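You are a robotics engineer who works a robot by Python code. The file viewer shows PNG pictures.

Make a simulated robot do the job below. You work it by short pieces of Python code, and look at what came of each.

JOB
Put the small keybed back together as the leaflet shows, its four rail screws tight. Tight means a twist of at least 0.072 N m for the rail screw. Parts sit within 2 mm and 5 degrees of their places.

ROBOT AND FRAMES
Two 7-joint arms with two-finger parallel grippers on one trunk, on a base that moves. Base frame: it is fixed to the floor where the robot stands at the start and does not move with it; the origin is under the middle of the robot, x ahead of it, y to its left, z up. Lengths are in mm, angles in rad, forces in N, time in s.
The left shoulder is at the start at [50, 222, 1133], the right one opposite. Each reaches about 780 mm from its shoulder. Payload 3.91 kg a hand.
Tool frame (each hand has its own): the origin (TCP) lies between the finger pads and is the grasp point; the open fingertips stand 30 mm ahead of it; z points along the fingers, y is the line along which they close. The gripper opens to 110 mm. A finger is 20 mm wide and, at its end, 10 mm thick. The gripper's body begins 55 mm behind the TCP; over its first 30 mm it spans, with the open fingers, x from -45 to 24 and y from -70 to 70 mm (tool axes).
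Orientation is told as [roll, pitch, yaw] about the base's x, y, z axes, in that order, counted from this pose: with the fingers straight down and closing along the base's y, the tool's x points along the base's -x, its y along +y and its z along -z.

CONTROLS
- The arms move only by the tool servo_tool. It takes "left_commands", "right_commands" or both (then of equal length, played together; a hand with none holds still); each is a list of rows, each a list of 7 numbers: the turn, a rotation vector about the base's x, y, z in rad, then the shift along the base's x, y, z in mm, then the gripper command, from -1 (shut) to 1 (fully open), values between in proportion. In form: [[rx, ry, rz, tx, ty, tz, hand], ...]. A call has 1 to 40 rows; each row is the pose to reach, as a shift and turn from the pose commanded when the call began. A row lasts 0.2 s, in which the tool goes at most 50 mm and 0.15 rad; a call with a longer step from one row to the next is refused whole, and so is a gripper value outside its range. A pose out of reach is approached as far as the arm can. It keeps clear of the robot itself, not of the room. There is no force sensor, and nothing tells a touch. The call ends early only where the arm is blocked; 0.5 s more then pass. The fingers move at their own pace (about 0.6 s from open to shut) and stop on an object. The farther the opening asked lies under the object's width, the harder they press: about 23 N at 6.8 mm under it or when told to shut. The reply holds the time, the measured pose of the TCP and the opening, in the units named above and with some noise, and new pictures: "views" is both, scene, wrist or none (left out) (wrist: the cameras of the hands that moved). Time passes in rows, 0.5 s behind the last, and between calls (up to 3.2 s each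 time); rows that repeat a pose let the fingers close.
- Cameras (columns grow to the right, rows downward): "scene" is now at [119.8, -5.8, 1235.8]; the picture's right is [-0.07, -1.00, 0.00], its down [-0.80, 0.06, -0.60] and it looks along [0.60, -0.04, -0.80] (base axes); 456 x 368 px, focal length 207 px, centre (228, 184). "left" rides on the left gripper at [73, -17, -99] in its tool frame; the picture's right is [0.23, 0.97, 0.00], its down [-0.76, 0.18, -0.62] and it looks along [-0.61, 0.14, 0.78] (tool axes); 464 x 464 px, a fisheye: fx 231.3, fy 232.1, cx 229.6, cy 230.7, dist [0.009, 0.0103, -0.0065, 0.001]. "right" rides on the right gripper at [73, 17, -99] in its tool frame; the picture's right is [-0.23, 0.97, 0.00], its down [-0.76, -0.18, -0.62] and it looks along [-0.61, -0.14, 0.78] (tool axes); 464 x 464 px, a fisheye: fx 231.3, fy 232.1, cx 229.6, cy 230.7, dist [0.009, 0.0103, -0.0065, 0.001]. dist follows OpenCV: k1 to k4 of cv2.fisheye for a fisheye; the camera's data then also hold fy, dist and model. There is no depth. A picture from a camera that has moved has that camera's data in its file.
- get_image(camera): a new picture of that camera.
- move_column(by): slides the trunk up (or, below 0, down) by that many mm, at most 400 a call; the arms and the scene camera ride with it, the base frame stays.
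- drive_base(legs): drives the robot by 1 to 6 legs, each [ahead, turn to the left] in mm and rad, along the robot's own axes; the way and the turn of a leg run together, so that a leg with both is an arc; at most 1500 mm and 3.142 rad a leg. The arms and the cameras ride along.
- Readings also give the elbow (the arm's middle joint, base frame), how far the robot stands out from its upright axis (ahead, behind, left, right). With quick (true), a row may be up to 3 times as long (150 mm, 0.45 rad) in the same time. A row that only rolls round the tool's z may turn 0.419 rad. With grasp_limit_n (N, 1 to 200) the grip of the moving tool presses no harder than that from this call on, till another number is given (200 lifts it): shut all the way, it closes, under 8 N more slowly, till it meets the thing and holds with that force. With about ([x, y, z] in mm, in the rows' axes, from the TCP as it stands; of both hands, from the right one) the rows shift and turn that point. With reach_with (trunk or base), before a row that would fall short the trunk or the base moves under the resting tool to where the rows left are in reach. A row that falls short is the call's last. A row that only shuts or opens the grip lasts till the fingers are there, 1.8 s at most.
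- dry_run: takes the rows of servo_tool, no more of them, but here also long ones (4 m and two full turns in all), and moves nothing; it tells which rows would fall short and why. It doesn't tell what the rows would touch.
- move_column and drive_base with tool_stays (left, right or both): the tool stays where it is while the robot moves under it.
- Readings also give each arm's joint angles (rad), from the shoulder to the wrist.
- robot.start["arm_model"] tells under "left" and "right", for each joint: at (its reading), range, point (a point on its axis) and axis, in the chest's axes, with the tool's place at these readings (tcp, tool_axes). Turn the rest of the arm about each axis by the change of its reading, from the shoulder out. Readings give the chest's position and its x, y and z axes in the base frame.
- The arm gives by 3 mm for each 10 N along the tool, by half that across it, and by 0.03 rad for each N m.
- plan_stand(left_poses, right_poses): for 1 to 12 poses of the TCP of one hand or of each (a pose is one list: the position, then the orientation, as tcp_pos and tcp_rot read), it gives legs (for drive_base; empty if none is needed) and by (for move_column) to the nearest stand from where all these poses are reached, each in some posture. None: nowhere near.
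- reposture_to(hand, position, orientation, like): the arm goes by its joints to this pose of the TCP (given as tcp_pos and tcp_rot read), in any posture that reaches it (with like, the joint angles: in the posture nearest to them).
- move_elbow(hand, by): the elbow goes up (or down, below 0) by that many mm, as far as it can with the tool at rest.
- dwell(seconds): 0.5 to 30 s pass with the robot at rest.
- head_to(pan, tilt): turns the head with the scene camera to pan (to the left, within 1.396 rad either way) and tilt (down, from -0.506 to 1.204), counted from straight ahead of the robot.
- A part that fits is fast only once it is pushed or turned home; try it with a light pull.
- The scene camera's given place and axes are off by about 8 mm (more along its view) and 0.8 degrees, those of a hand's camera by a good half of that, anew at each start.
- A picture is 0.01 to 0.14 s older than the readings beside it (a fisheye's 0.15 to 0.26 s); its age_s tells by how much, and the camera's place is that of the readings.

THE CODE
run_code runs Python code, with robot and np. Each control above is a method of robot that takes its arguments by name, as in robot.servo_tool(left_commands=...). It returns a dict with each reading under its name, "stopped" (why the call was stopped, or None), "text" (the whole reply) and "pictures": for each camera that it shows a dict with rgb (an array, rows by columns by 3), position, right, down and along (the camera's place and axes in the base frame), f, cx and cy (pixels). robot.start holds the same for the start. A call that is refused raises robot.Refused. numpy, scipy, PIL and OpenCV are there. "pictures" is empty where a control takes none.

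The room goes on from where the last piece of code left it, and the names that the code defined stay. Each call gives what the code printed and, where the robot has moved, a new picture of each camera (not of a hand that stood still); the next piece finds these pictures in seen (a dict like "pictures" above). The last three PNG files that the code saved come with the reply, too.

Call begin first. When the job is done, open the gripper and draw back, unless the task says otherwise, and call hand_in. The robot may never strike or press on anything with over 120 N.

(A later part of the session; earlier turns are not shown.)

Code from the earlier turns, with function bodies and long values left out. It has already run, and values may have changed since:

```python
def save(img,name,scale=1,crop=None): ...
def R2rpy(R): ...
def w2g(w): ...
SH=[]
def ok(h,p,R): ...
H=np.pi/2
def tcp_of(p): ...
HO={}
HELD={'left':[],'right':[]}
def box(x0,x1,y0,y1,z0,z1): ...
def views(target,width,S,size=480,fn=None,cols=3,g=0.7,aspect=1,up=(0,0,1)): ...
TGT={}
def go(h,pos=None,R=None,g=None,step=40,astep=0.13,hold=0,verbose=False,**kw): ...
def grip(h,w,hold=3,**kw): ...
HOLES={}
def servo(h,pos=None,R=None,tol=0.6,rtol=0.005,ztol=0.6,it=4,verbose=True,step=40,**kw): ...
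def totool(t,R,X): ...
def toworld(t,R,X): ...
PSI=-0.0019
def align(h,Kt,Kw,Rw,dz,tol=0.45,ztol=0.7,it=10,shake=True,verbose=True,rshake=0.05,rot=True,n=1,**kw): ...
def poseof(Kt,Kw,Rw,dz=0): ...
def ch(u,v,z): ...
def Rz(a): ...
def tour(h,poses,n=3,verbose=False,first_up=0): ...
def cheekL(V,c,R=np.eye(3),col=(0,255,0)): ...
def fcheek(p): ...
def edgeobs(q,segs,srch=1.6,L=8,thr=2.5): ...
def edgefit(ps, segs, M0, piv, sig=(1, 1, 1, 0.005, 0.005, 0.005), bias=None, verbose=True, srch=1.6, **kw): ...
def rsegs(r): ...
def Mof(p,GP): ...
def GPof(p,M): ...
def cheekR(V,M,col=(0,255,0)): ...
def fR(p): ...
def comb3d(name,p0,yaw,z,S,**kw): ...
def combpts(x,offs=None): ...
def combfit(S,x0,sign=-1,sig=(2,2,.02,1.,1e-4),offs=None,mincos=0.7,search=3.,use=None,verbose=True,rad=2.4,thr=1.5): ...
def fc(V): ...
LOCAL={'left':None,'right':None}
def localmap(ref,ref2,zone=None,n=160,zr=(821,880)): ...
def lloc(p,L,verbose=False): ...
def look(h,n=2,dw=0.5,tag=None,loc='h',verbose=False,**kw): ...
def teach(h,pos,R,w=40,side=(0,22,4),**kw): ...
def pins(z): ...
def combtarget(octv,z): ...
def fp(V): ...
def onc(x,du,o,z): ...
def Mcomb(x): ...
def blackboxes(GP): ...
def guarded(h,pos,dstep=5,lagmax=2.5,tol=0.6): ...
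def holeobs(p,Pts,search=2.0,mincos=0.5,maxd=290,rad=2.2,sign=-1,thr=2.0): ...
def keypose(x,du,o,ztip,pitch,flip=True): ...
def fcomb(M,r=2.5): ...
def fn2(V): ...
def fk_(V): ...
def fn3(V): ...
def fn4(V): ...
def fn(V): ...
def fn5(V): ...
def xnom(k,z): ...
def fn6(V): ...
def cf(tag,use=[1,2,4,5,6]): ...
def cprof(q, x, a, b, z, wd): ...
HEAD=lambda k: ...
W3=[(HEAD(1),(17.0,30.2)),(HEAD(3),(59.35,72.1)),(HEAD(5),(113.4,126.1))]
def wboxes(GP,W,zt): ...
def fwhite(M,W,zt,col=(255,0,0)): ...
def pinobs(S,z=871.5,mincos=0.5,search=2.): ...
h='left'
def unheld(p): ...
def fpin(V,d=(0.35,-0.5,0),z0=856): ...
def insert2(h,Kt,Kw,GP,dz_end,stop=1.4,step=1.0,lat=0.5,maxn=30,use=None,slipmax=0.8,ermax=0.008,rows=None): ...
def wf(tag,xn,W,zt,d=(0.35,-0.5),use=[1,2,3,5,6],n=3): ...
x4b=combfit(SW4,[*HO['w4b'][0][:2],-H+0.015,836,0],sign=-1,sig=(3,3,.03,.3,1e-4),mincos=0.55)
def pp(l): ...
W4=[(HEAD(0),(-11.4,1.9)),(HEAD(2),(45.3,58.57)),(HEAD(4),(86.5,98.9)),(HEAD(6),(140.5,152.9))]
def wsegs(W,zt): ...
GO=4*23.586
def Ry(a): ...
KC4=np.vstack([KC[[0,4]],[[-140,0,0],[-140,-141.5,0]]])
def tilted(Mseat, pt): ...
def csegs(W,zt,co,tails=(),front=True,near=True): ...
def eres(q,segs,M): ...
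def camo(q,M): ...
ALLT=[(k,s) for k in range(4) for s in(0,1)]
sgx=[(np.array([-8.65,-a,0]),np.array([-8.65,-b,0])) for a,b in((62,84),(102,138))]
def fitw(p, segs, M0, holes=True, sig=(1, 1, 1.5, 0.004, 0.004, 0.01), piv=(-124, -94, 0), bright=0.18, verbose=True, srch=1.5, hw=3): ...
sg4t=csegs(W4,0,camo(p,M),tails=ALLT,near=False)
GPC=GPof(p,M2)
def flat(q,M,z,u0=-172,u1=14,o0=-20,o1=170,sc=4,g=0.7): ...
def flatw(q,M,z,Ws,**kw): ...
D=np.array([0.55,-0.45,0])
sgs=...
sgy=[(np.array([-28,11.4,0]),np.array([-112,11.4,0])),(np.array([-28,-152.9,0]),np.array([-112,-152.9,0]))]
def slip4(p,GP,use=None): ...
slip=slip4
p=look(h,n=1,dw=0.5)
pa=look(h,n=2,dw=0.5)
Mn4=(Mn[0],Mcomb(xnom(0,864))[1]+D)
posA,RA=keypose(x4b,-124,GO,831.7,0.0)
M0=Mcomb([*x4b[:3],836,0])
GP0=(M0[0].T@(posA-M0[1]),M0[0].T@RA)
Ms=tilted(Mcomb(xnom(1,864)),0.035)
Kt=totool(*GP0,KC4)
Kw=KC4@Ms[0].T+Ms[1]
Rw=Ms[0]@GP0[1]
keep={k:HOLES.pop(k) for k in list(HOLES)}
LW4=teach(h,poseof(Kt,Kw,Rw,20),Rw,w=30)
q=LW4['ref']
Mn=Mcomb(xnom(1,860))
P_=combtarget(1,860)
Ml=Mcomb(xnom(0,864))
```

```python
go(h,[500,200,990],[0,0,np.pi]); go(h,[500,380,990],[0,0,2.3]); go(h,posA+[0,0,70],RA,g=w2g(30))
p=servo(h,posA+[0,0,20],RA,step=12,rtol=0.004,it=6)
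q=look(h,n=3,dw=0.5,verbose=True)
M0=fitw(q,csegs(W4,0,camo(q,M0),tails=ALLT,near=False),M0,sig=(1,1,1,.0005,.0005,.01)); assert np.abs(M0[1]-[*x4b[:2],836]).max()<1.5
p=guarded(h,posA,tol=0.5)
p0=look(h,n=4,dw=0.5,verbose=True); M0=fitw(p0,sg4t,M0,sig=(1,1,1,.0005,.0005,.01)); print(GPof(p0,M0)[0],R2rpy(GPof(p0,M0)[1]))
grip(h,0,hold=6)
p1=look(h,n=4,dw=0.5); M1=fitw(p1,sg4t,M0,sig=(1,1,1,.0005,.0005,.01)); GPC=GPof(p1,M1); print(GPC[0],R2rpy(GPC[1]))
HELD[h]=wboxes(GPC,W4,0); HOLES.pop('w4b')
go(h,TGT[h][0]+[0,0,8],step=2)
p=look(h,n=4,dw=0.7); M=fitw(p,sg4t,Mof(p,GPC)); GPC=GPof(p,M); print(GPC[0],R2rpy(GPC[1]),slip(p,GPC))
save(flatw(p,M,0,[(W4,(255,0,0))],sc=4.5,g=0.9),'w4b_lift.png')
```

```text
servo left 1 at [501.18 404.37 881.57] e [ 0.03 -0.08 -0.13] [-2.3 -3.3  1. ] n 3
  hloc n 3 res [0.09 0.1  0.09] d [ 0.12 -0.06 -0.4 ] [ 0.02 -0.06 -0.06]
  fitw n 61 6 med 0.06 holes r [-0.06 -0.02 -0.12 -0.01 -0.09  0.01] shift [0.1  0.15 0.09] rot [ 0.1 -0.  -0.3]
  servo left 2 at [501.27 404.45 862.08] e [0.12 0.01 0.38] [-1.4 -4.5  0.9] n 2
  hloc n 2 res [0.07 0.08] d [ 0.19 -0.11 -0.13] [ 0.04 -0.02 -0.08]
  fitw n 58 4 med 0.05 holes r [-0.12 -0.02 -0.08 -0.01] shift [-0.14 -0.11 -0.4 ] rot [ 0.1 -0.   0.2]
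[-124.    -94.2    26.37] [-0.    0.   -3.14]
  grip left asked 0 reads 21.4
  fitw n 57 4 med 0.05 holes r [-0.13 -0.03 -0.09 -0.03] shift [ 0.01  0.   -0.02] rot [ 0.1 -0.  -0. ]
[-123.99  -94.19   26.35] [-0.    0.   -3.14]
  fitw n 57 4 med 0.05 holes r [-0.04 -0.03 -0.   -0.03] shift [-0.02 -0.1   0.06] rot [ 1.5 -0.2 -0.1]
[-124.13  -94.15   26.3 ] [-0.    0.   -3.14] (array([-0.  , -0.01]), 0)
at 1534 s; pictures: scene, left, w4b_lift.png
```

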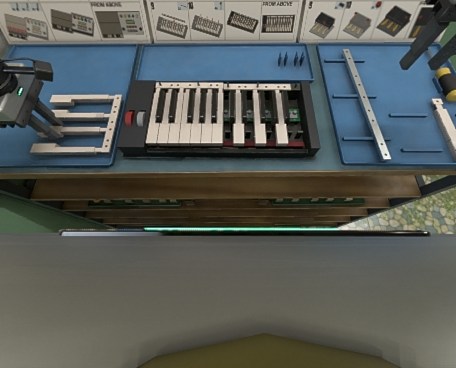

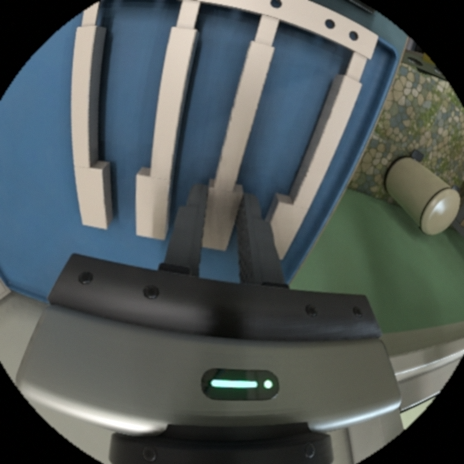

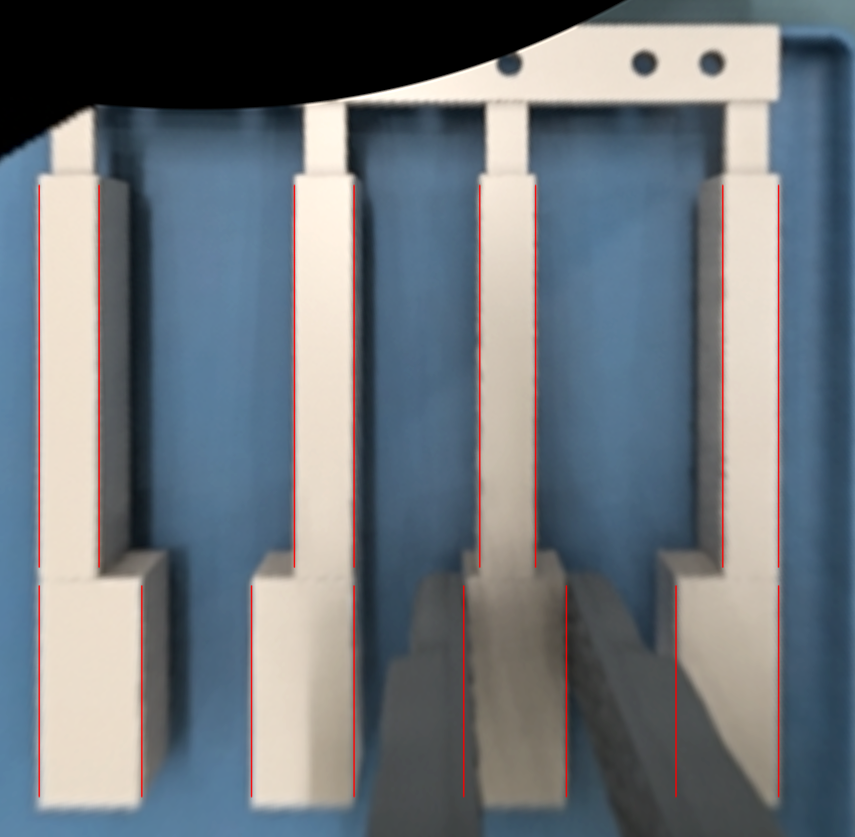

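```python
D=np.array([0.75,-0.7,0])
Ms=tilted((Mn[0],Mcomb(xnom(1,864))[1]+D),0.03); Kt=totool(*GPC,KC4); Kw=KC4@Ms[0].T+Ms[1]; Rw=Ms[0]@GPC[1]
go(h,TGT[h][0]+[0,0,60],step=8)
go(h,None,Rz(H-0.015)@TGT[h][1],astep=0.07)
p=look(h,n=1,dw=0.6); print('slip',slip(p,GPC))
go(h,poseof(Kt,Kw,Rw,62)+[0,300,0],Rw,step=15); go(h,poseof(Kt,Kw,Rw,62),Rw,step=20,hold=1)
LOCAL[h]=LW4
go(h,poseof(Kt,Kw,Rw,31),Rw,step=6)
p=look(h,n=2,dw=0.6); print('slip',slip(p,GPC))
p=align(h,Kt,Kw,Rw,31,tol=0.42,ztol=1.0,it=16)
print(p['e'].round(2))
```

```text
slip (array([-0.13, -0.24]), 0)
slip (array([-0.09, -0.79]), 0)
  align 0 mean [-0.89  0.37  1.38] lat 1.03 latr 0.08 zspread 0.14 er [ 0.2 -0.8  0.8] n (None, 13, 0.12)
  align 1 mean [ 0.08  0.16 -0.27] lat 0.20 latr 0.03 zspread 0.30 er [ 1.  -1.2  0.3] n (None, 13, 0.12)
[[ 0.07  0.18 -0.13]
 [ 0.1   0.18 -0.22]
 [ 0.06  0.13 -0.3 ]
 [ 0.11  0.13 -0.43]]
at 1552 s; pictures: scene, left
```

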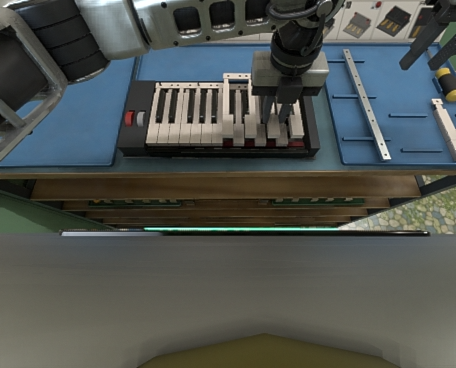

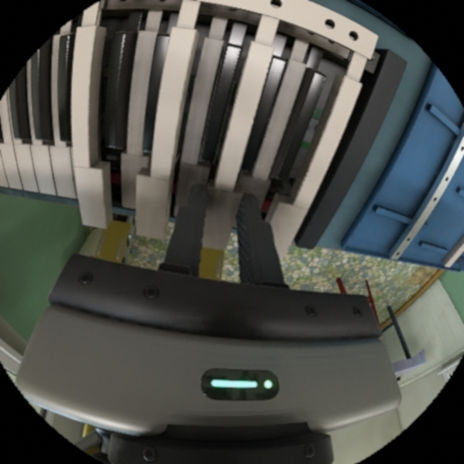

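```python
p=look(h,n=4,dw=0.5,verbose=True); M=Mof(p,GPC); eres(p,sg4t+sgs,M)
save(flatw(p,M,0,[(W4,(255,0,0))],sc=5,g=0.9),'w4b_hover.png')
```

```text
lloc n 13 med 0.10 d [0.04 0.06 0.05] [ 0.21 -0.72  0.2 ] vs hloc [0.04 0.06 0.05]
   seg [-118.    11.4    0. ] -> [-162.    11.4] [0.61 0.56 0.3  0.14 0.12]
   seg [-28.   11.4   0. ] -> [-112.    11.4] [0.59 0.61 0.59 0.71 0.73 0.74 0.52 0.55 1.11]
   seg [-165.2    9.4    0. ] -> [-165.2   -9.4] [-0.24  0.07]
   seg [-118.   -35.8    0. ] -> [-162.   -35.8] [-0.1  -0.    0.22  0.5  -0.09]
   seg [-28.  -45.3   0. ] -> [-112.   -45.3] [-0.5  -0.47  0.01  0.14  0.28  0.33  0.36  0.27  0.23  0.18]
   seg [-165.2  -37.8    0. ] -> [-165.2  -56.6] [-0.09]
   seg [-118.  -105.7    0. ] -> [-162.  -105.7] [0.27]
   seg [-28.  -98.9   0. ] -> [-112.   -98.9] [ 0.13  0.06 -0.11 -0.25 -0.32 -0.49 -0.5  -0.56 -0.31 -0.21]
   seg [-165.2  -84.9    0. ] -> [-165.2 -103.7] [-0.05]
   seg [-118.  -152.9    0. ] -> [-162.  -152.9] [-0.77 -0.91 -0.9 ]
   seg [ -28.  -152.9    0. ] -> [-112.  -152.9] [-0.82 -0.83 -0.81 -0.84 -0.86 -0.84 -0.83 -0.84 -0.87 -0.87]
   seg [   8.6 -105.     0. ] -> [   8.6 -150. ] [-0.1  -0.06 -0.09]
   seg [-24.5 -45.6   0. ] -> [-24.5 -47.1] [-0.37]
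   seg [-24.5 -86.8   0. ] -> [-24.5 -88.3] [-0.1]
   seg [ -24.5 -140.8    0. ] -> [ -24.5 -142.3] [-0.23]
at 1553 s; pictures: scene, w4b_hover.png
```

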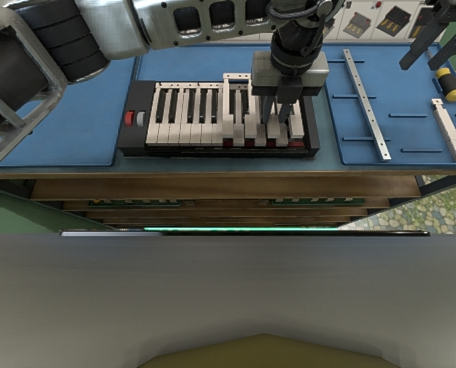

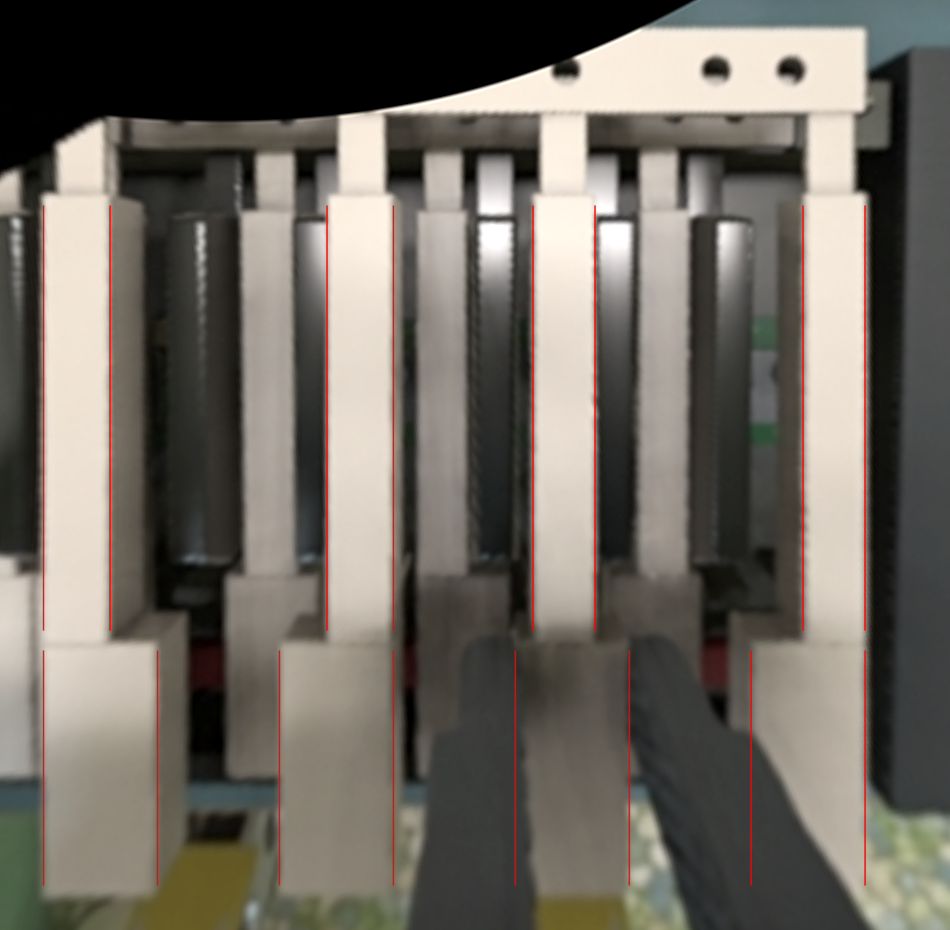

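```python
def slip4(p,GP,use=None):
    M=Mof(p,GP); u_=unheld(p)
    f=lambda sg,ax:np.median([o*nn[ax]/max(nn[ax]**2,0.3) for key,c,nn,o,u in edgeobs(u_,[(M[0]@a+M[1],M[0]@b+M[1]) for a,b in sg],srch=2.0)] or [np.nan])
    return np.round([f(sgs,0),f(sgy[1:],1)],2),0
slip=slip4
p=insert2(h,Kt,Kw,GPC,23,step=2,lat=0.6,stop=1.8,slipmax=0.6)
p=insert2(h,Kt,Kw,GPC,13.3,step=1,lat=0.55,stop=1.8,slipmax=0.6)
print(p['e'].round(2))
save(flatw(p,Mof(p,GPC),0,[],sc=5.3,g=0.9,o0=-35),'w4b_ins1.png')
```

```text
ins [ 0.06  0.24 28.5 ] lat 0.25 lag -0.56 er [ 0.4 -0.7  0.1] slip [0.01 0.03] 0 (None, 14, 0.08)
  ins [ 0.09  0.27 27.34] lat 0.32 lag 0.27 er [ 0.3 -1.1  0.5] slip [0.   0.04] 0 (None, 13, 0.1)
  ins [-0.96  0.29 25.08] lat 1.04 lag -0.03 er [ 0.9 -1.5  0.5] slip [-0.02  0.03] 0 (None, 12, 0.13)
  ins [ 0.24  1.38 22.77] lat 1.48 lag -0.35 er [ 1.8 -0.9  0.9] slip [-0.01  0.03] 0 (None, 11, 0.11)
  reached
  ins [ 0.02  1.32 21.63] lat 1.36 lag -0.49 er [ 1.  -1.5  0.5] slip [-0.01 -0.01] 0 (None, 9, 0.06)
  ins [ 0.12  1.23 20.39] lat 1.28 lag -0.70 er [ 1.4 -0.8  0.7] slip [ 0.01 -0.03] 0 (None, 11, 0.07)
  ins [ 0.24 -0.   20.52] lat 0.32 lag 0.43 er [ 0.7 -1.2  0.9] slip [-0.01 -0.03] 0 (None, 12, 0.09)
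  ins [ 0.07  0.2  19.05] lat 0.27 lag -0.08 er [ 1.4 -1.6  0.7] slip [-0.02 -0.04] 0 (None, 14, 0.12)
  ins [ 0.12  0.16 17.87] lat 0.30 lag -0.21 er [ 1.  -0.9  1.3] slip [-0.01 -0.01] 0 (None, 14, 0.1)
  ins [ 0.12  0.17 16.66] lat 0.32 lag -0.44 er [ 1.1 -1.1  1.4] slip [ 0.   -0.02] 0 (None, 13, 0.11)
  ins [-0.12 -0.91 15.44] lat 0.95 lag -0.67 er [ 0.9 -1.4  0.4] slip [ 0.   -0.03] 0 (None, 12, 0.1)
  ins [ 0.95  0.33 14.94] lat 1.05 lag -0.18 er [ 1.9 -0.9  0.6] slip [-0.01 -0.02] 0 (None, 12, 0.1)
  ins [-0.24  0.1  13.84] lat 0.45 lag -0.29 er [ 1.4 -1.5  2.2] slip [ 0.01 -0.03] 0 (None, 13, 0.2)
  ins [-0.48  0.2  12.49] lat 0.56 lag -0.57 er [ 1.1 -0.5  0.5] slip [-0.01 -0.03] 0 (None, 13, 0.07)
  reached
[[-0.51  0.24 12.59]
 [-0.46  0.24 12.49]
 [-0.51  0.16 12.52]
 [-0.44  0.16 12.37]]
at 1568 s; pictures: scene, left, w4b_ins1.png
```

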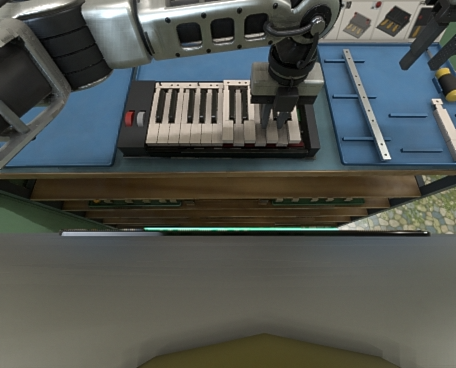

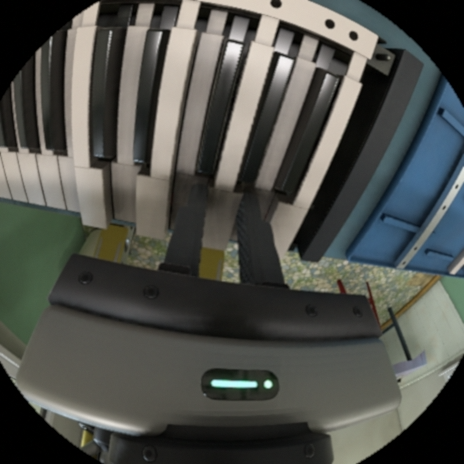

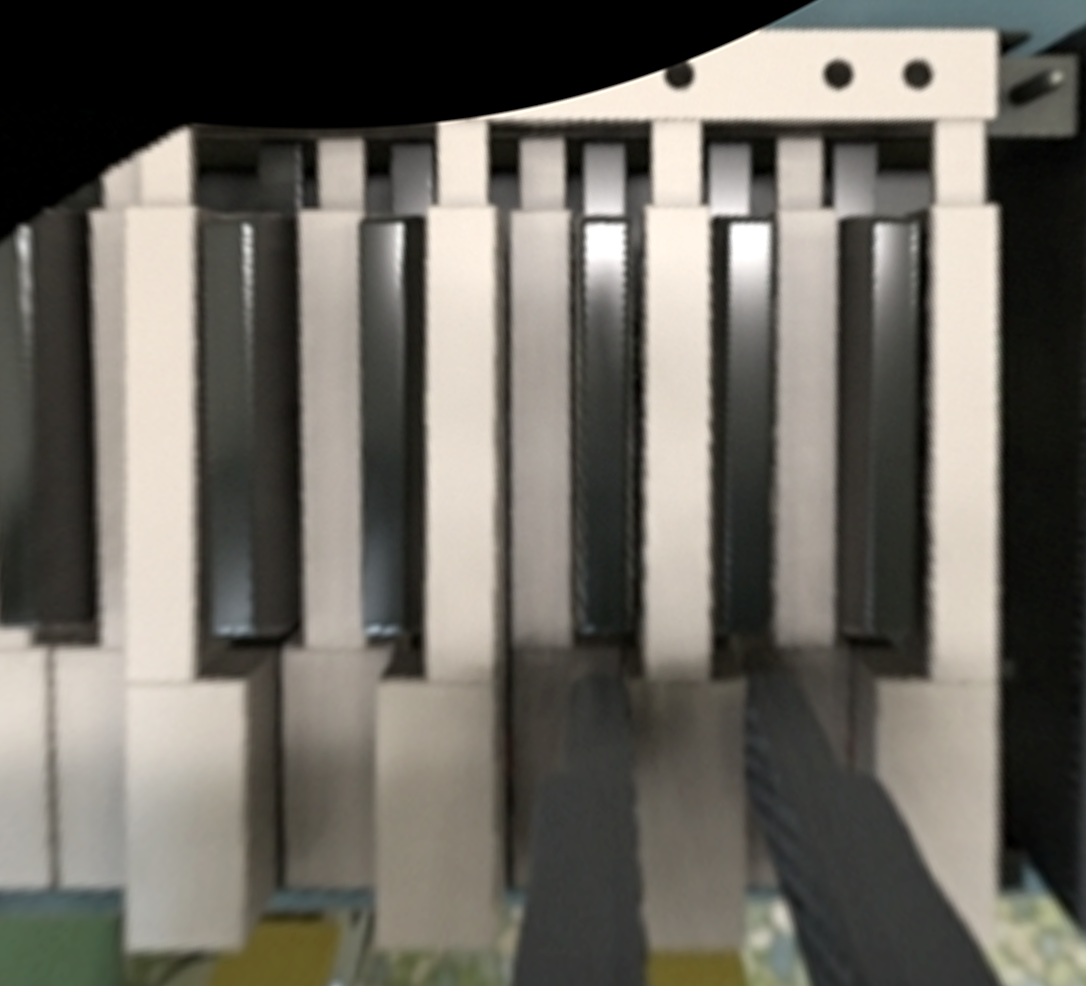

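```python
p=insert2(h,Kt,Kw,GPC,5.2,step=1,lat=0.75,stop=1.2,slipmax=0.6)
print(p['e'].round(2))
save(flatw(p,Mof(p,GPC),0,[],sc=5.3,g=0.9,o0=-35),'w4b_ins2.png')
```

```text
ins [-0.46  0.16 12.53] lat 0.52 lag 0.48 er [ 1.  -0.3  0.4] slip [0.   0.02] 0 (None, 13, 0.06)
  ins [-0.01  0.15 11.42] lat 0.26 lag 0.36 er [ 1.5 -0.   1.4] slip [ 0.01 -0.02] 0 (None, 12, 0.09)
  ins [-0.09  0.68  9.8 ] lat 0.83 lag -0.29 er [ 1.7 -0.5  1.8] slip [-0.02  0.02] 0 (None, 15, 0.13)
  ins [-0.11  0.48  8.56] lat 0.53 lag -0.55 er [ 1.6 -1.1  0.4] slip [0.01 0.02] 0 (None, 14, 0.15)
  ins [-0.05  0.49  8.66] lat 0.55 lag 0.54 er [ 1.5 -1.2  0.7] slip [0.01 0.04] 0 (None, 15, 0.12)
  ins [-0.09  0.42  7.69] lat 0.55 lag 0.53 er [ 2.2 -1.4  1.4] slip [0.04 0.06] 0 (None, 14, 0.09)
  ins [0.01 0.38 6.77] lat 0.58 lag 0.66 er [ 2.2 -0.7  2.6] slip [0.1 0.1] 0 (None, 13, 0.15)
  ins [-0.05  0.21  5.15] lat 0.27 lag 0.02 er [ 1.8 -1.1  0.6] slip [0.28 0.2 ] 0 (None, 12, 0.18)
  reached
[[-0.09  0.25  5.33]
 [-0.03  0.25  5.16]
 [-0.09  0.17  5.18]
 [-0.01  0.17  4.92]]
at 1576 s; pictures: scene, left, w4b_ins2.png
```

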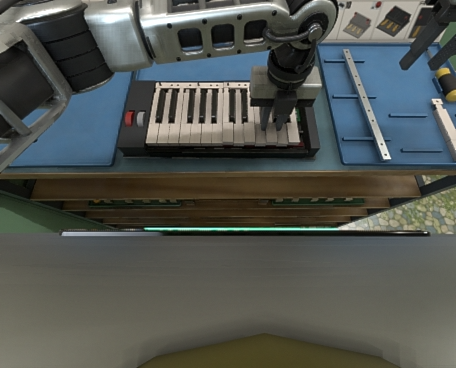

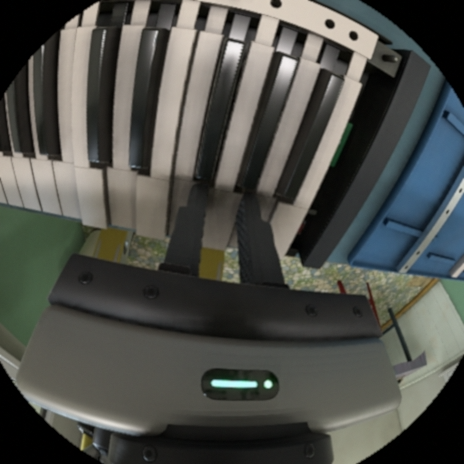

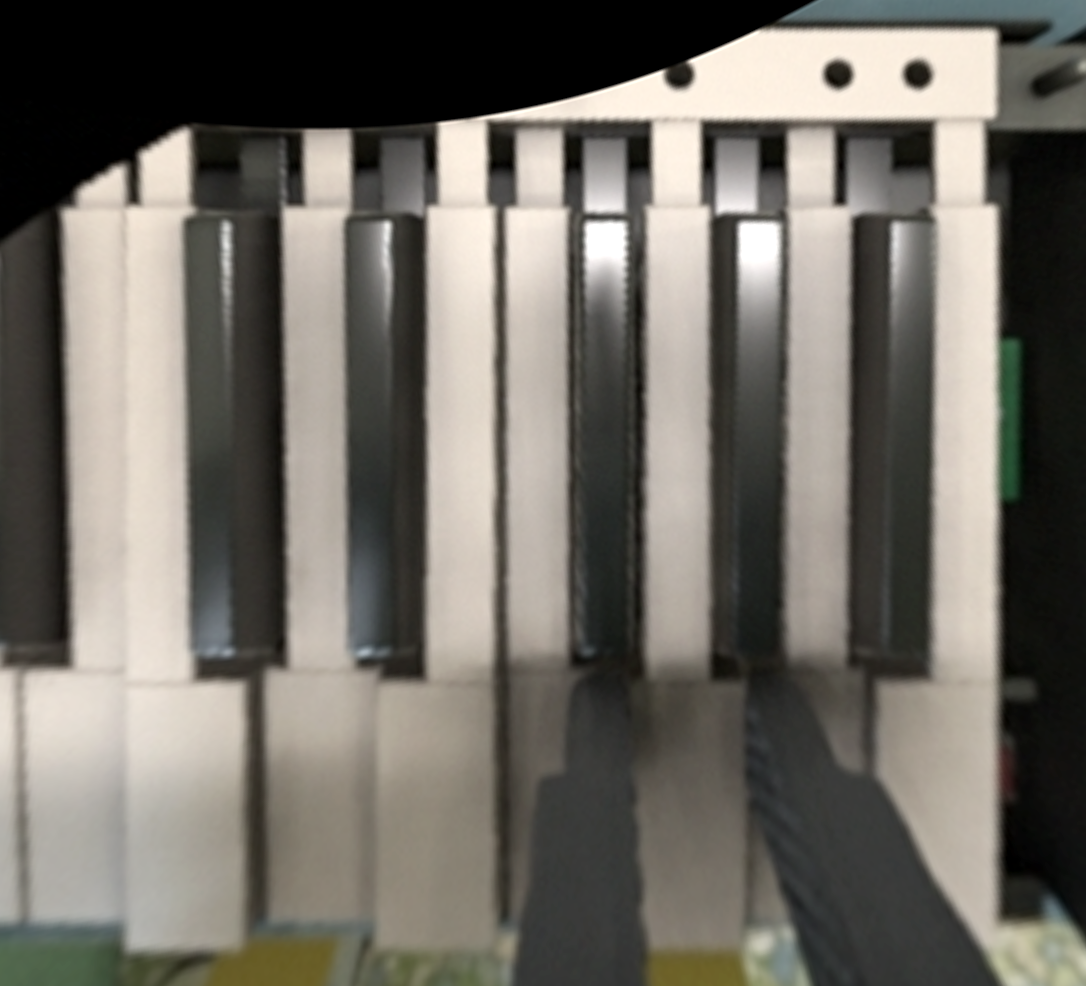

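```python
go(h,TGT[h][0]+[0,0,1],step=1)
p=look(h,n=1,dw=0.5); print((toworld(*tcp_of(p),Kt)-Kw).mean(0))
grip(h,21.3,hold=6); pa=look(h,n=2,dw=0.5)
grip(h,25,hold=6); HELD[h]=[]
go(h,TGT[h][0]+[0,0,14],step=3); q=look(h,n=4,dw=0.6,verbose=True)
Mn4=(Mn[0],Mcomb(xnom(1,864))[1]+D)
P_=combtarget(1,864)+D; print([(i,(b-P_[i])[:2].round(2)) for i,b in holeobs(q,P_,mincos=0.3,rad=2.4)])
LOCAL[h]=None; go(h,TGT[h][0]+[0,0,50],step=15)
S=tour(h,[([540,-70,935],[0,0.1,np.pi]),([540,90,935],[0,0.1,np.pi])],n=4,verbose=True)
save(np.hstack([flatw(S[1],Mcomb(xnom(0,864)),0,[],sc=3.6,g=0.9,o0=-25,o1=160),flatw(S[0],Mcomb(xnom(1,864)),0,[],sc=3.6,g=0.9,o0=-5,o1=195)]),'w4b_rel.png')
```

```text
[-0.06  0.22  5.51]
  grip left asked 21.3 reads 21.4
  grip left asked 25 reads 25.3
  lloc n 34 med 0.16 d [0.09 0.23 0.25] [ 0.14 -0.35  0.23] vs hloc [0.09 0.23 0.25]
[(4, array([-0.33,  0.38])), (5, array([-0.19,  0.43])), (6, array([-0.13,  0.45]))]
at 1586 s; pictures: scene, left, w4b_rel.png
```

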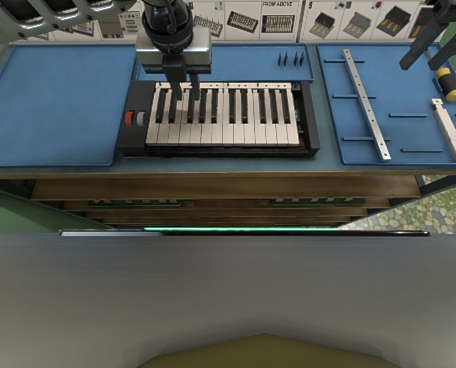

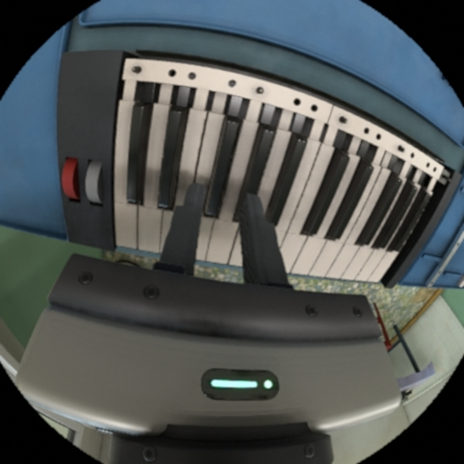

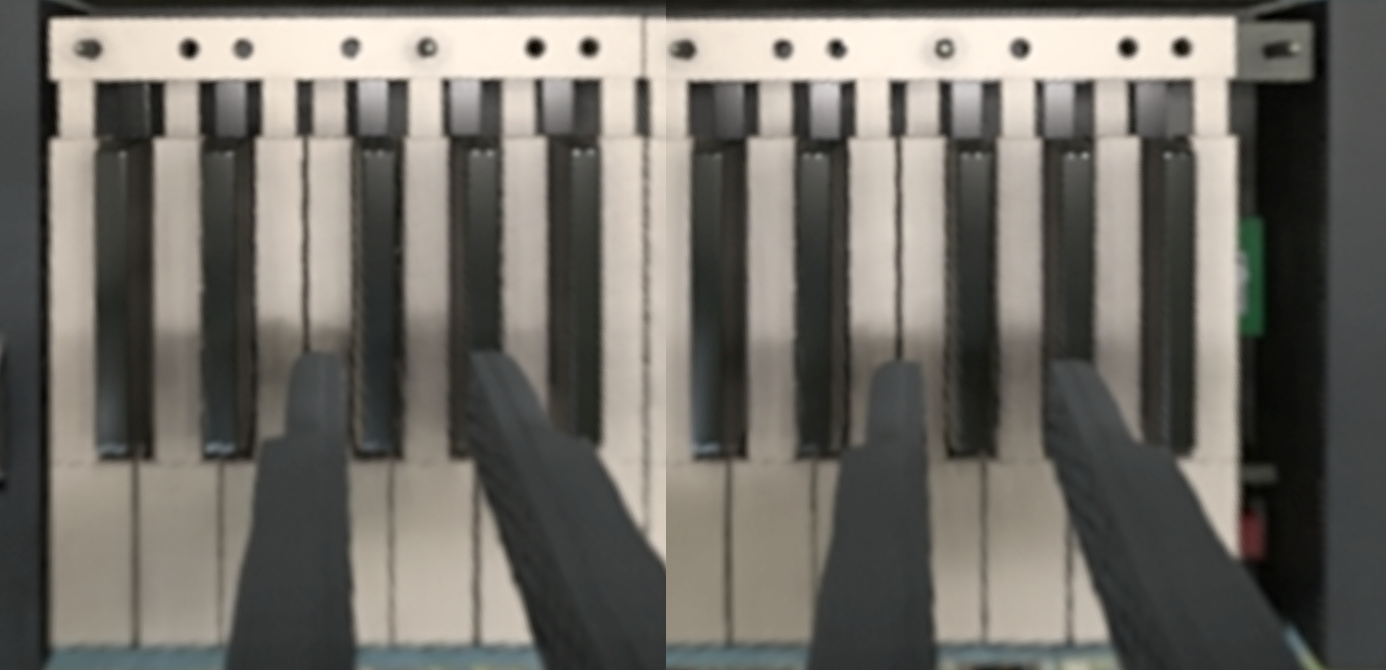

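```python
go('left',[540,360,1000],[0,0,np.pi],g=w2g(40))
h='right'
WC=[(HEAD(0),HEAD(0))]
xc=np.array([*HO['topc'][0][:2],0.0,835.8,0]) if np.ndim(HO['topc'])==2 else np.array([*HO['topc'][:2],0.0,835.8,0])
posA,RA=keypose(xc,-85,0,831.7,0.0); M0=Mcomb(xc); GP0=(M0[0].T@(posA-M0[1]),M0[0].T@RA)
KCC=np.array([[0,0,0],[-160,11,0],[-160,-11,0.]])
MC=(Rz(PSI),ch(0,-165.1,864)); Kt=totool(*GP0,KCC); Kw=KCC@MC[0].T+MC[1]; Rw=MC[0]@GP0[1]
go(h,[530,-200,990],Rw)
LC=teach(h,poseof(Kt,Kw,Rw,18),Rw,w=30,side=(0,-22,4),zone=lambda X:436<X[0]<660 and -260<X[1]<100)
q=LC['ref']; print(pinobs([q,SH[-2]],mincos=0.5).round(2))
P_=combtarget(1,864); print([(i,(b-P_[i])[:2].round(2)) for i,b in holeobs(q,P_,mincos=0.5,rad=2.4)])
xr=xnom(1,864)
for u in(-40,-90,-150): print(u,pp(cprof(q,xr,(u,145),(u,205),864,16)))
save(flatw(q,Mcomb(xr),0,[],sc=5,g=0.7,o0=80,o1=215),'topc_teach.png')
```

```text
hloc n 5 res [0.04 0.02 0.09 0.11 0.14] d [ 0.07 -0.53  0.1 ] [ 0.09  0.32 -0.06]
  hloc n 4 res [0.07 0.05 0.04 0.13] d [ 0.04 -0.12 -0.09] [ 0.    0.11 -0.08]
  local map 48 z [834.67 861.79 866.32 870.03 874.21]
[[800.     2.    -0.25   1.43]
 [800.     4.     0.03  -0.85]
 [799.     4.     0.07  -0.47]]
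[(0, array([ 0.2 , -1.19])), (1, array([ 0.36, -1.84])), (2, array([ 0.46, -1.73])), (3, array([ 0.47, -0.46])), (4, array([ 0.56, -1.42])), (5, array([ 0.73, -1.25])), (6, array([ 0.77, -1.17]))]
-40 [(154.0, -67), (156.7, -25), (180.4, 15)]
-90 [(146.4, 11), (153.8, -14), (156.9, -17), (179.7, 13), (194.4, -7), (199.6, 16)]
-150 [(154.3, -43), (156.7, -20), (174.7, 12)]
at 1595 s; pictures: scene, right, left, topc_teach.png
```

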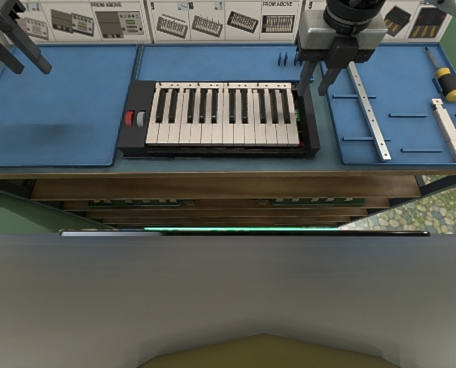

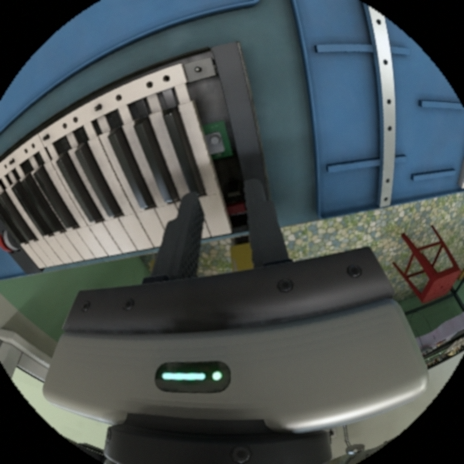

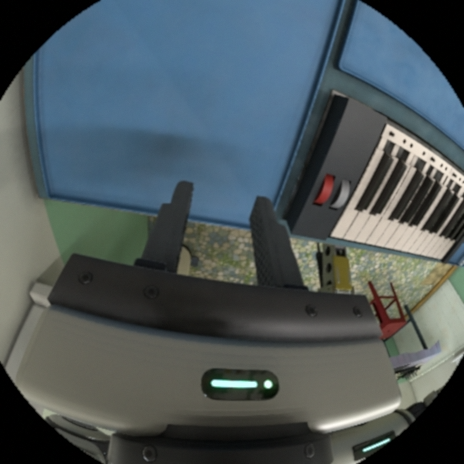

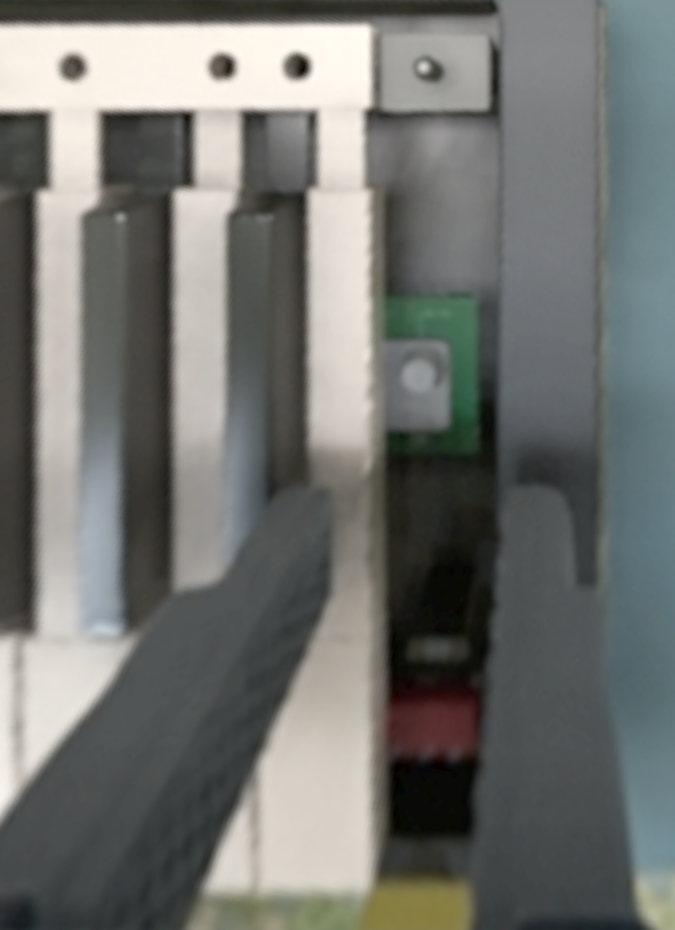

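```python
go(h,[530,-400,990],[0,0,-np.pi]); go(h,posA+[0,0,70],RA,g=w2g(30))
p=servo(h,posA+[0,0,25],RA,step=12)
q=look(h,n=3,dw=0.5,verbose=True)
for u in(-30,-60,-150): print(u,pp(cprof(q,xc,(u,-20),(u,20),835.8,10)))
sgC=[(np.array(a,float),np.array(b,float)) for a,b in(([-28,11.4,0],[-162,11.4,0]),([-28,-11.4,0],[-162,-11.4,0]),([-165.2,9,0],[-165.2,-9,0]),([8.65,9,0],[8.65,-9,0]),([-7,11.4,0],[7,11.4,0]),([-7,-11.4,0],[7,-11.4,0]))]
save(flatw(q,Mcomb(xc),0,[(WC,(255,0,0))],sc=5,g=0.9,o0=-40,o1=70),'topc_hover.png')
```

```text
servo right 3 at [ 515.41 -521.1   886.95] e [-0.24  0.36  0.25] [ 0.3 -2.8 -1.1] n 5
  hloc n 5 res [0.11 0.03 0.08 0.23 0.14] d [ 0.32 -0.21  0.43] [ 0.14  0.16 -0.24]
-30 [(-11.3, 70), (11.3, -64)]
-60 [(-11.4, 65), (11.4, -58)]
-150 [(-11.5, 47), (8.4, -58)]
at 1603 s; pictures: scene, right, topc_hover.png
```

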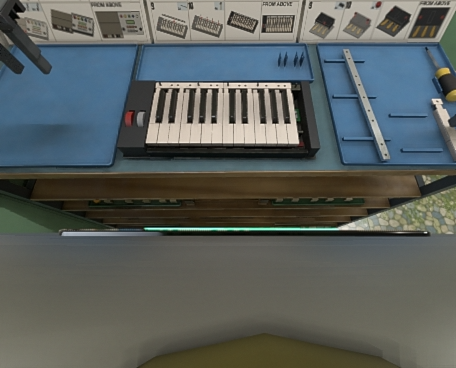

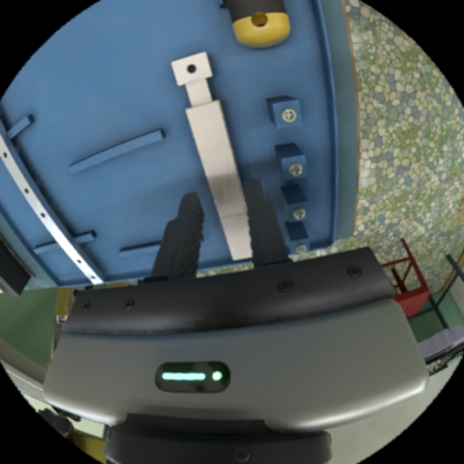

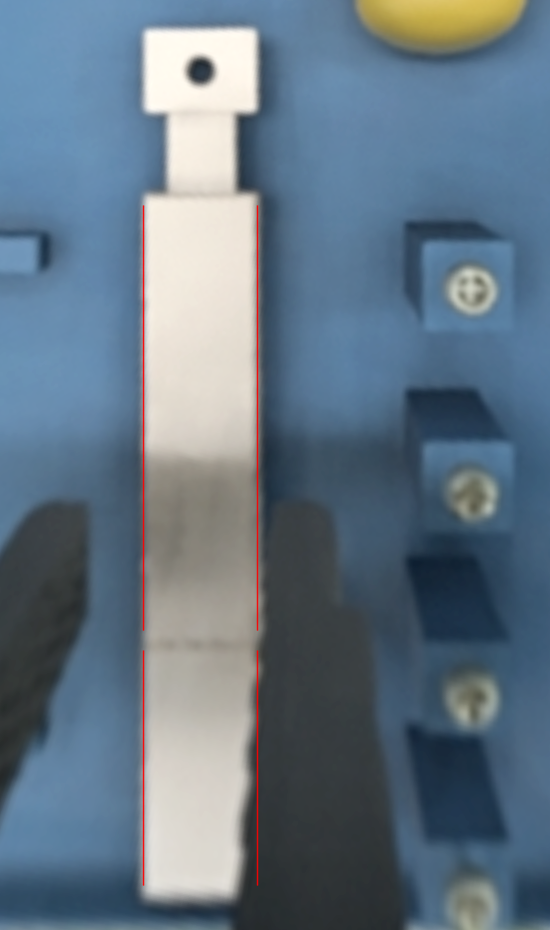

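```python
p=guarded(h,posA,tol=0.5)
HOLES.pop('topc')
grip(h,0,hold=6)
p1=look(h,n=4,dw=0.5); M1=fitw(p1,sgC,Mcomb(xc),holes=[0],sig=(1,1,.5,.0005,.0005,.01),piv=(-85,0,0)); GPC=GPof(p1,M1); print(GPC[0],R2rpy(GPC[1]))
HELD[h]=[totool(*GPC,box(-167,11,-13,13,-13,1))]
go(h,TGT[h][0]+[0,0,8],step=2)
p=look(h,n=4,dw=0.7); M=fitw(p,sgC,Mof(p,GPC),holes=[0],sig=(1,1,.3,.0005,.002,.01),piv=(-85,0,0)); GPC=GPof(p,M); print(GPC[0],R2rpy(GPC[1]))
R_=Rz(PSI+0.002); t_=ch(0,-165.1,864)+[0.05,-0.9,0]; KGc=np.array([-85.,0,0]); R2_=R_@Ry(0.04); MC=(R2_,t_+R_@KGc-R2_@KGc)
Kt=totool(*GPC,KCC); Kw=KCC@MC[0].T+MC[1]; Rw=MC[0]@GPC[1]
go(h,TGT[h][0]+[0,0,75],step=10); go(h,poseof(Kt,Kw,Rw,58),Rw,step=20,hold=1)
LOCAL[h]=LC
go(h,poseof(Kt,Kw,Rw,21),Rw,step=6)
p=align(h,Kt,Kw,Rw,21,tol=0.45,ztol=1.2,it=14); print(p['e'].round(2))
M=Mof(p,GPC); eres(p,sgC,M)
save(views(ch(-10,-165,872),90,[p],size=700,cols=1,fn=lambda V:(fcomb(M)(V),fpin(V,(0.03,-0.85,0),860)),aspect=1.3),'topc_hover2.png')
```

```text
servo right 1 at [ 515.73 -521.74  861.91] e [ 0.08 -0.29  0.21] [-0.1 -4.2 -1. ] n 3
  grip right asked 0 reads 21.5
  fitw n 18 2 med 0.04 holes r [-0.05  0.27] shift [-0.3  -0.55 -0.58] rot [-0.   0.  -0.1]
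[-84.67  -0.11  26.78] [0.   0.   3.14]
  fitw n 18 2 med 0.06 holes r [0.04 0.31] shift [-0.04 -0.08  0.13] rot [ 0.  -0.  -0.4]
[-84.62  -0.03  26.65] [0.   0.   3.14]
  align 0 mean [ 0.27 -0.32 -0.38] lat 0.42 latr 0.02 zspread 0.82 er [ 2.6 -5.   0. ] n (None, 35, 0.11)
[[ 0.29 -0.31  0.15]
 [ 0.26 -0.33 -0.62]
 [ 0.26 -0.33 -0.68]]
   seg [-28.   11.4   0. ] -> [-162.    11.4] [-0.11 -0.05  0.07 -0.01  0.18  0.2  -0.72 -0.09  0.03]
   seg [-28.  -11.4   0. ] -> [-162.   -11.4] [-0.92 -0.84 -1.18 -1.27 -1.25]
   seg [8.6 9.  0. ] -> [ 8.6 -9. ] [0.46 0.47]
   seg [-7.  11.4  0. ] -> [ 7.  11.4] [-0.33]
   seg [ -7.  -11.4   0. ] -> [  7.  -11.4] [-0.23]
at 1621 s; pictures: scene, right, topc_hover2.png
```

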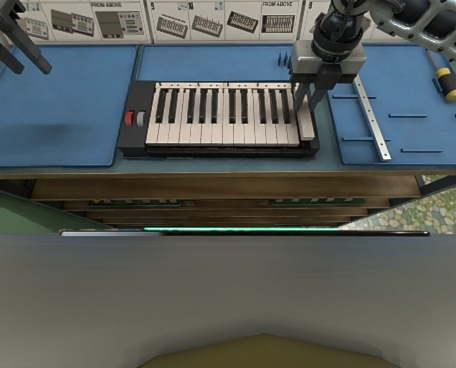

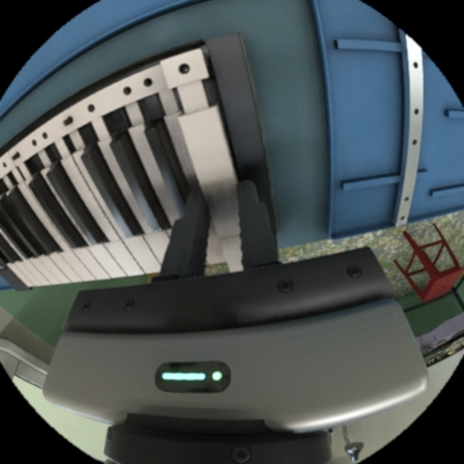

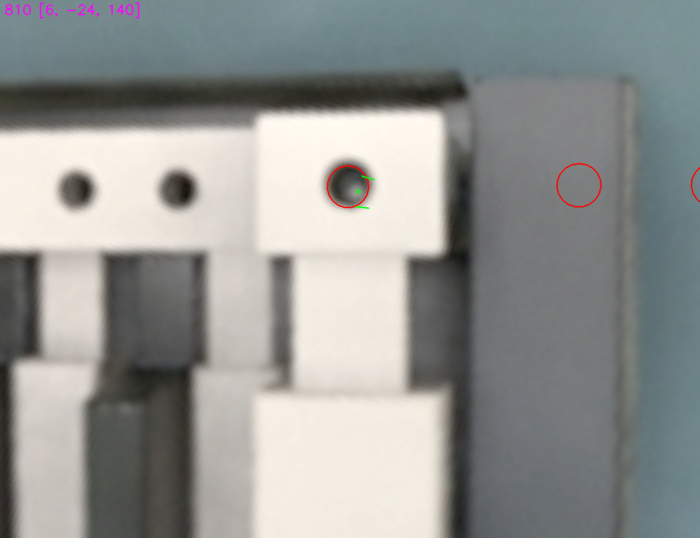

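```python
Kw=Kw+[-0.3,0.1,0]
sgs=[(np.array([8.65,9,0]),np.array([8.65,-9,0]))]; sgy=[None,(np.array([-7,-11.4,0]),np.array([-50,-11.4,0]))]
sgy[1]=(np.array([-28,-11.4,0]),np.array([-60,-11.4,0]))
p=insert2(h,Kt,Kw,GPC,5.3,step=1,lat=0.55,stop=1.5,slipmax=0.9)
print(p['e'].round(2)); M=Mof(p,GPC)
save(flatw(p,Mcomb(xr),0,[],sc=5,g=0.8,o0=100,o1=215),'topc_ins.png')
```

```text
ins [ 0.65 -0.55 19.86] lat 0.88 lag -0.03 er [ 2.6 -4.8 -0.2] slip [-0.07  0.11] 0 (None, 35, 0.14)
  ins [-0.33 -0.48 18.74] lat 0.59 lag -0.14 er [ 2.8 -5.4 -0.2] slip [-0.29  0.08] 0 (None, 35, 0.12)
  ins [-0.35 -0.57 17.67] lat 0.69 lag -0.21 er [ 3.  -5.4 -0.4] slip [-0.3   0.06] 0 (None, 35, 0.13)
  ins [-0.37  0.46 16.64] lat 0.61 lag -0.24 er [ 3.7 -5.4 -0.3] slip [-0.29  0.14] 0 (None, 35, 0.13)
  ins [-0.36 -0.53 15.62] lat 0.65 lag -0.24 er [ 2.8 -5.9 -0. ] slip [-0.3   0.07] 0 (None, 35, 0.18)
  ins [-0.36 -0.59 14.6 ] lat 0.70 lag -0.28 er [ 3.3 -5.2  0. ] slip [-0.31  0.13] 0 (None, 35, 0.18)
  ins [-0.37  0.45 13.48] lat 0.60 lag -0.40 er [ 4.  -5.3  0.2] slip [-0.31  0.18] 0 (None, 35, 0.15)
  ins [-0.38  0.47 12.48] lat 0.62 lag -0.40 er [ 3.4 -5.2  0.2] slip [-0.32  0.19] 0 (None, 35, 0.19)
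  ins [-0.42  0.53 11.38] lat 0.69 lag -0.50 er [ 3.8 -5.4  0.1] slip [-0.32  0.29] 0 (None, 35, 0.19)
  ins [-0.44  0.54 10.34] lat 0.72 lag -0.53 er [ 3.8 -5.4  0.3] slip [-0.33  0.29] 0 (None, 35, 0.15)
  ins [-0.45  0.61  9.27] lat 0.78 lag -0.60 er [ 3.7 -5.4  0.3] slip [-0.34  0.48] 0 (None, 35, 0.16)
  ins [-0.51  0.73  8.22] lat 0.91 lag -0.66 er [ 3.6 -5.3 -0.3] slip [-0.35  0.48] 0 (None, 33, 0.21)
  ins [-0.55 -0.22  7.15] lat 0.60 lag -0.73 er [ 3.3 -5.4 -0.4] slip [-0.35  0.48] 0 (None, 32, 0.18)
  ins [ 0.48 -0.21  7.17] lat 0.54 lag 0.30 er [ 3.4 -5.8 -0. ] slip [-0.31  0.55] 0 (None, 32, 0.21)
  ins [ 0.49 -0.26  6.09] lat 0.56 lag 0.21 er [ 3.6 -5.2  0.1] slip [-0.31  0.59] 0 (None, 32, 0.2)
  ins [ 0.4  -0.12  5.05] lat 0.44 lag 0.18 er [ 3.5 -5.4 -0.3] slip [-0.32  0.61] 0 (None, 32, 0.19)
  reached
[[ 0.42 -0.14  5.63]
 [ 0.39 -0.11  4.8 ]
 [ 0.39 -0.11  4.72]]
at 1638 s; pictures: scene, right, topc_ins.png
```

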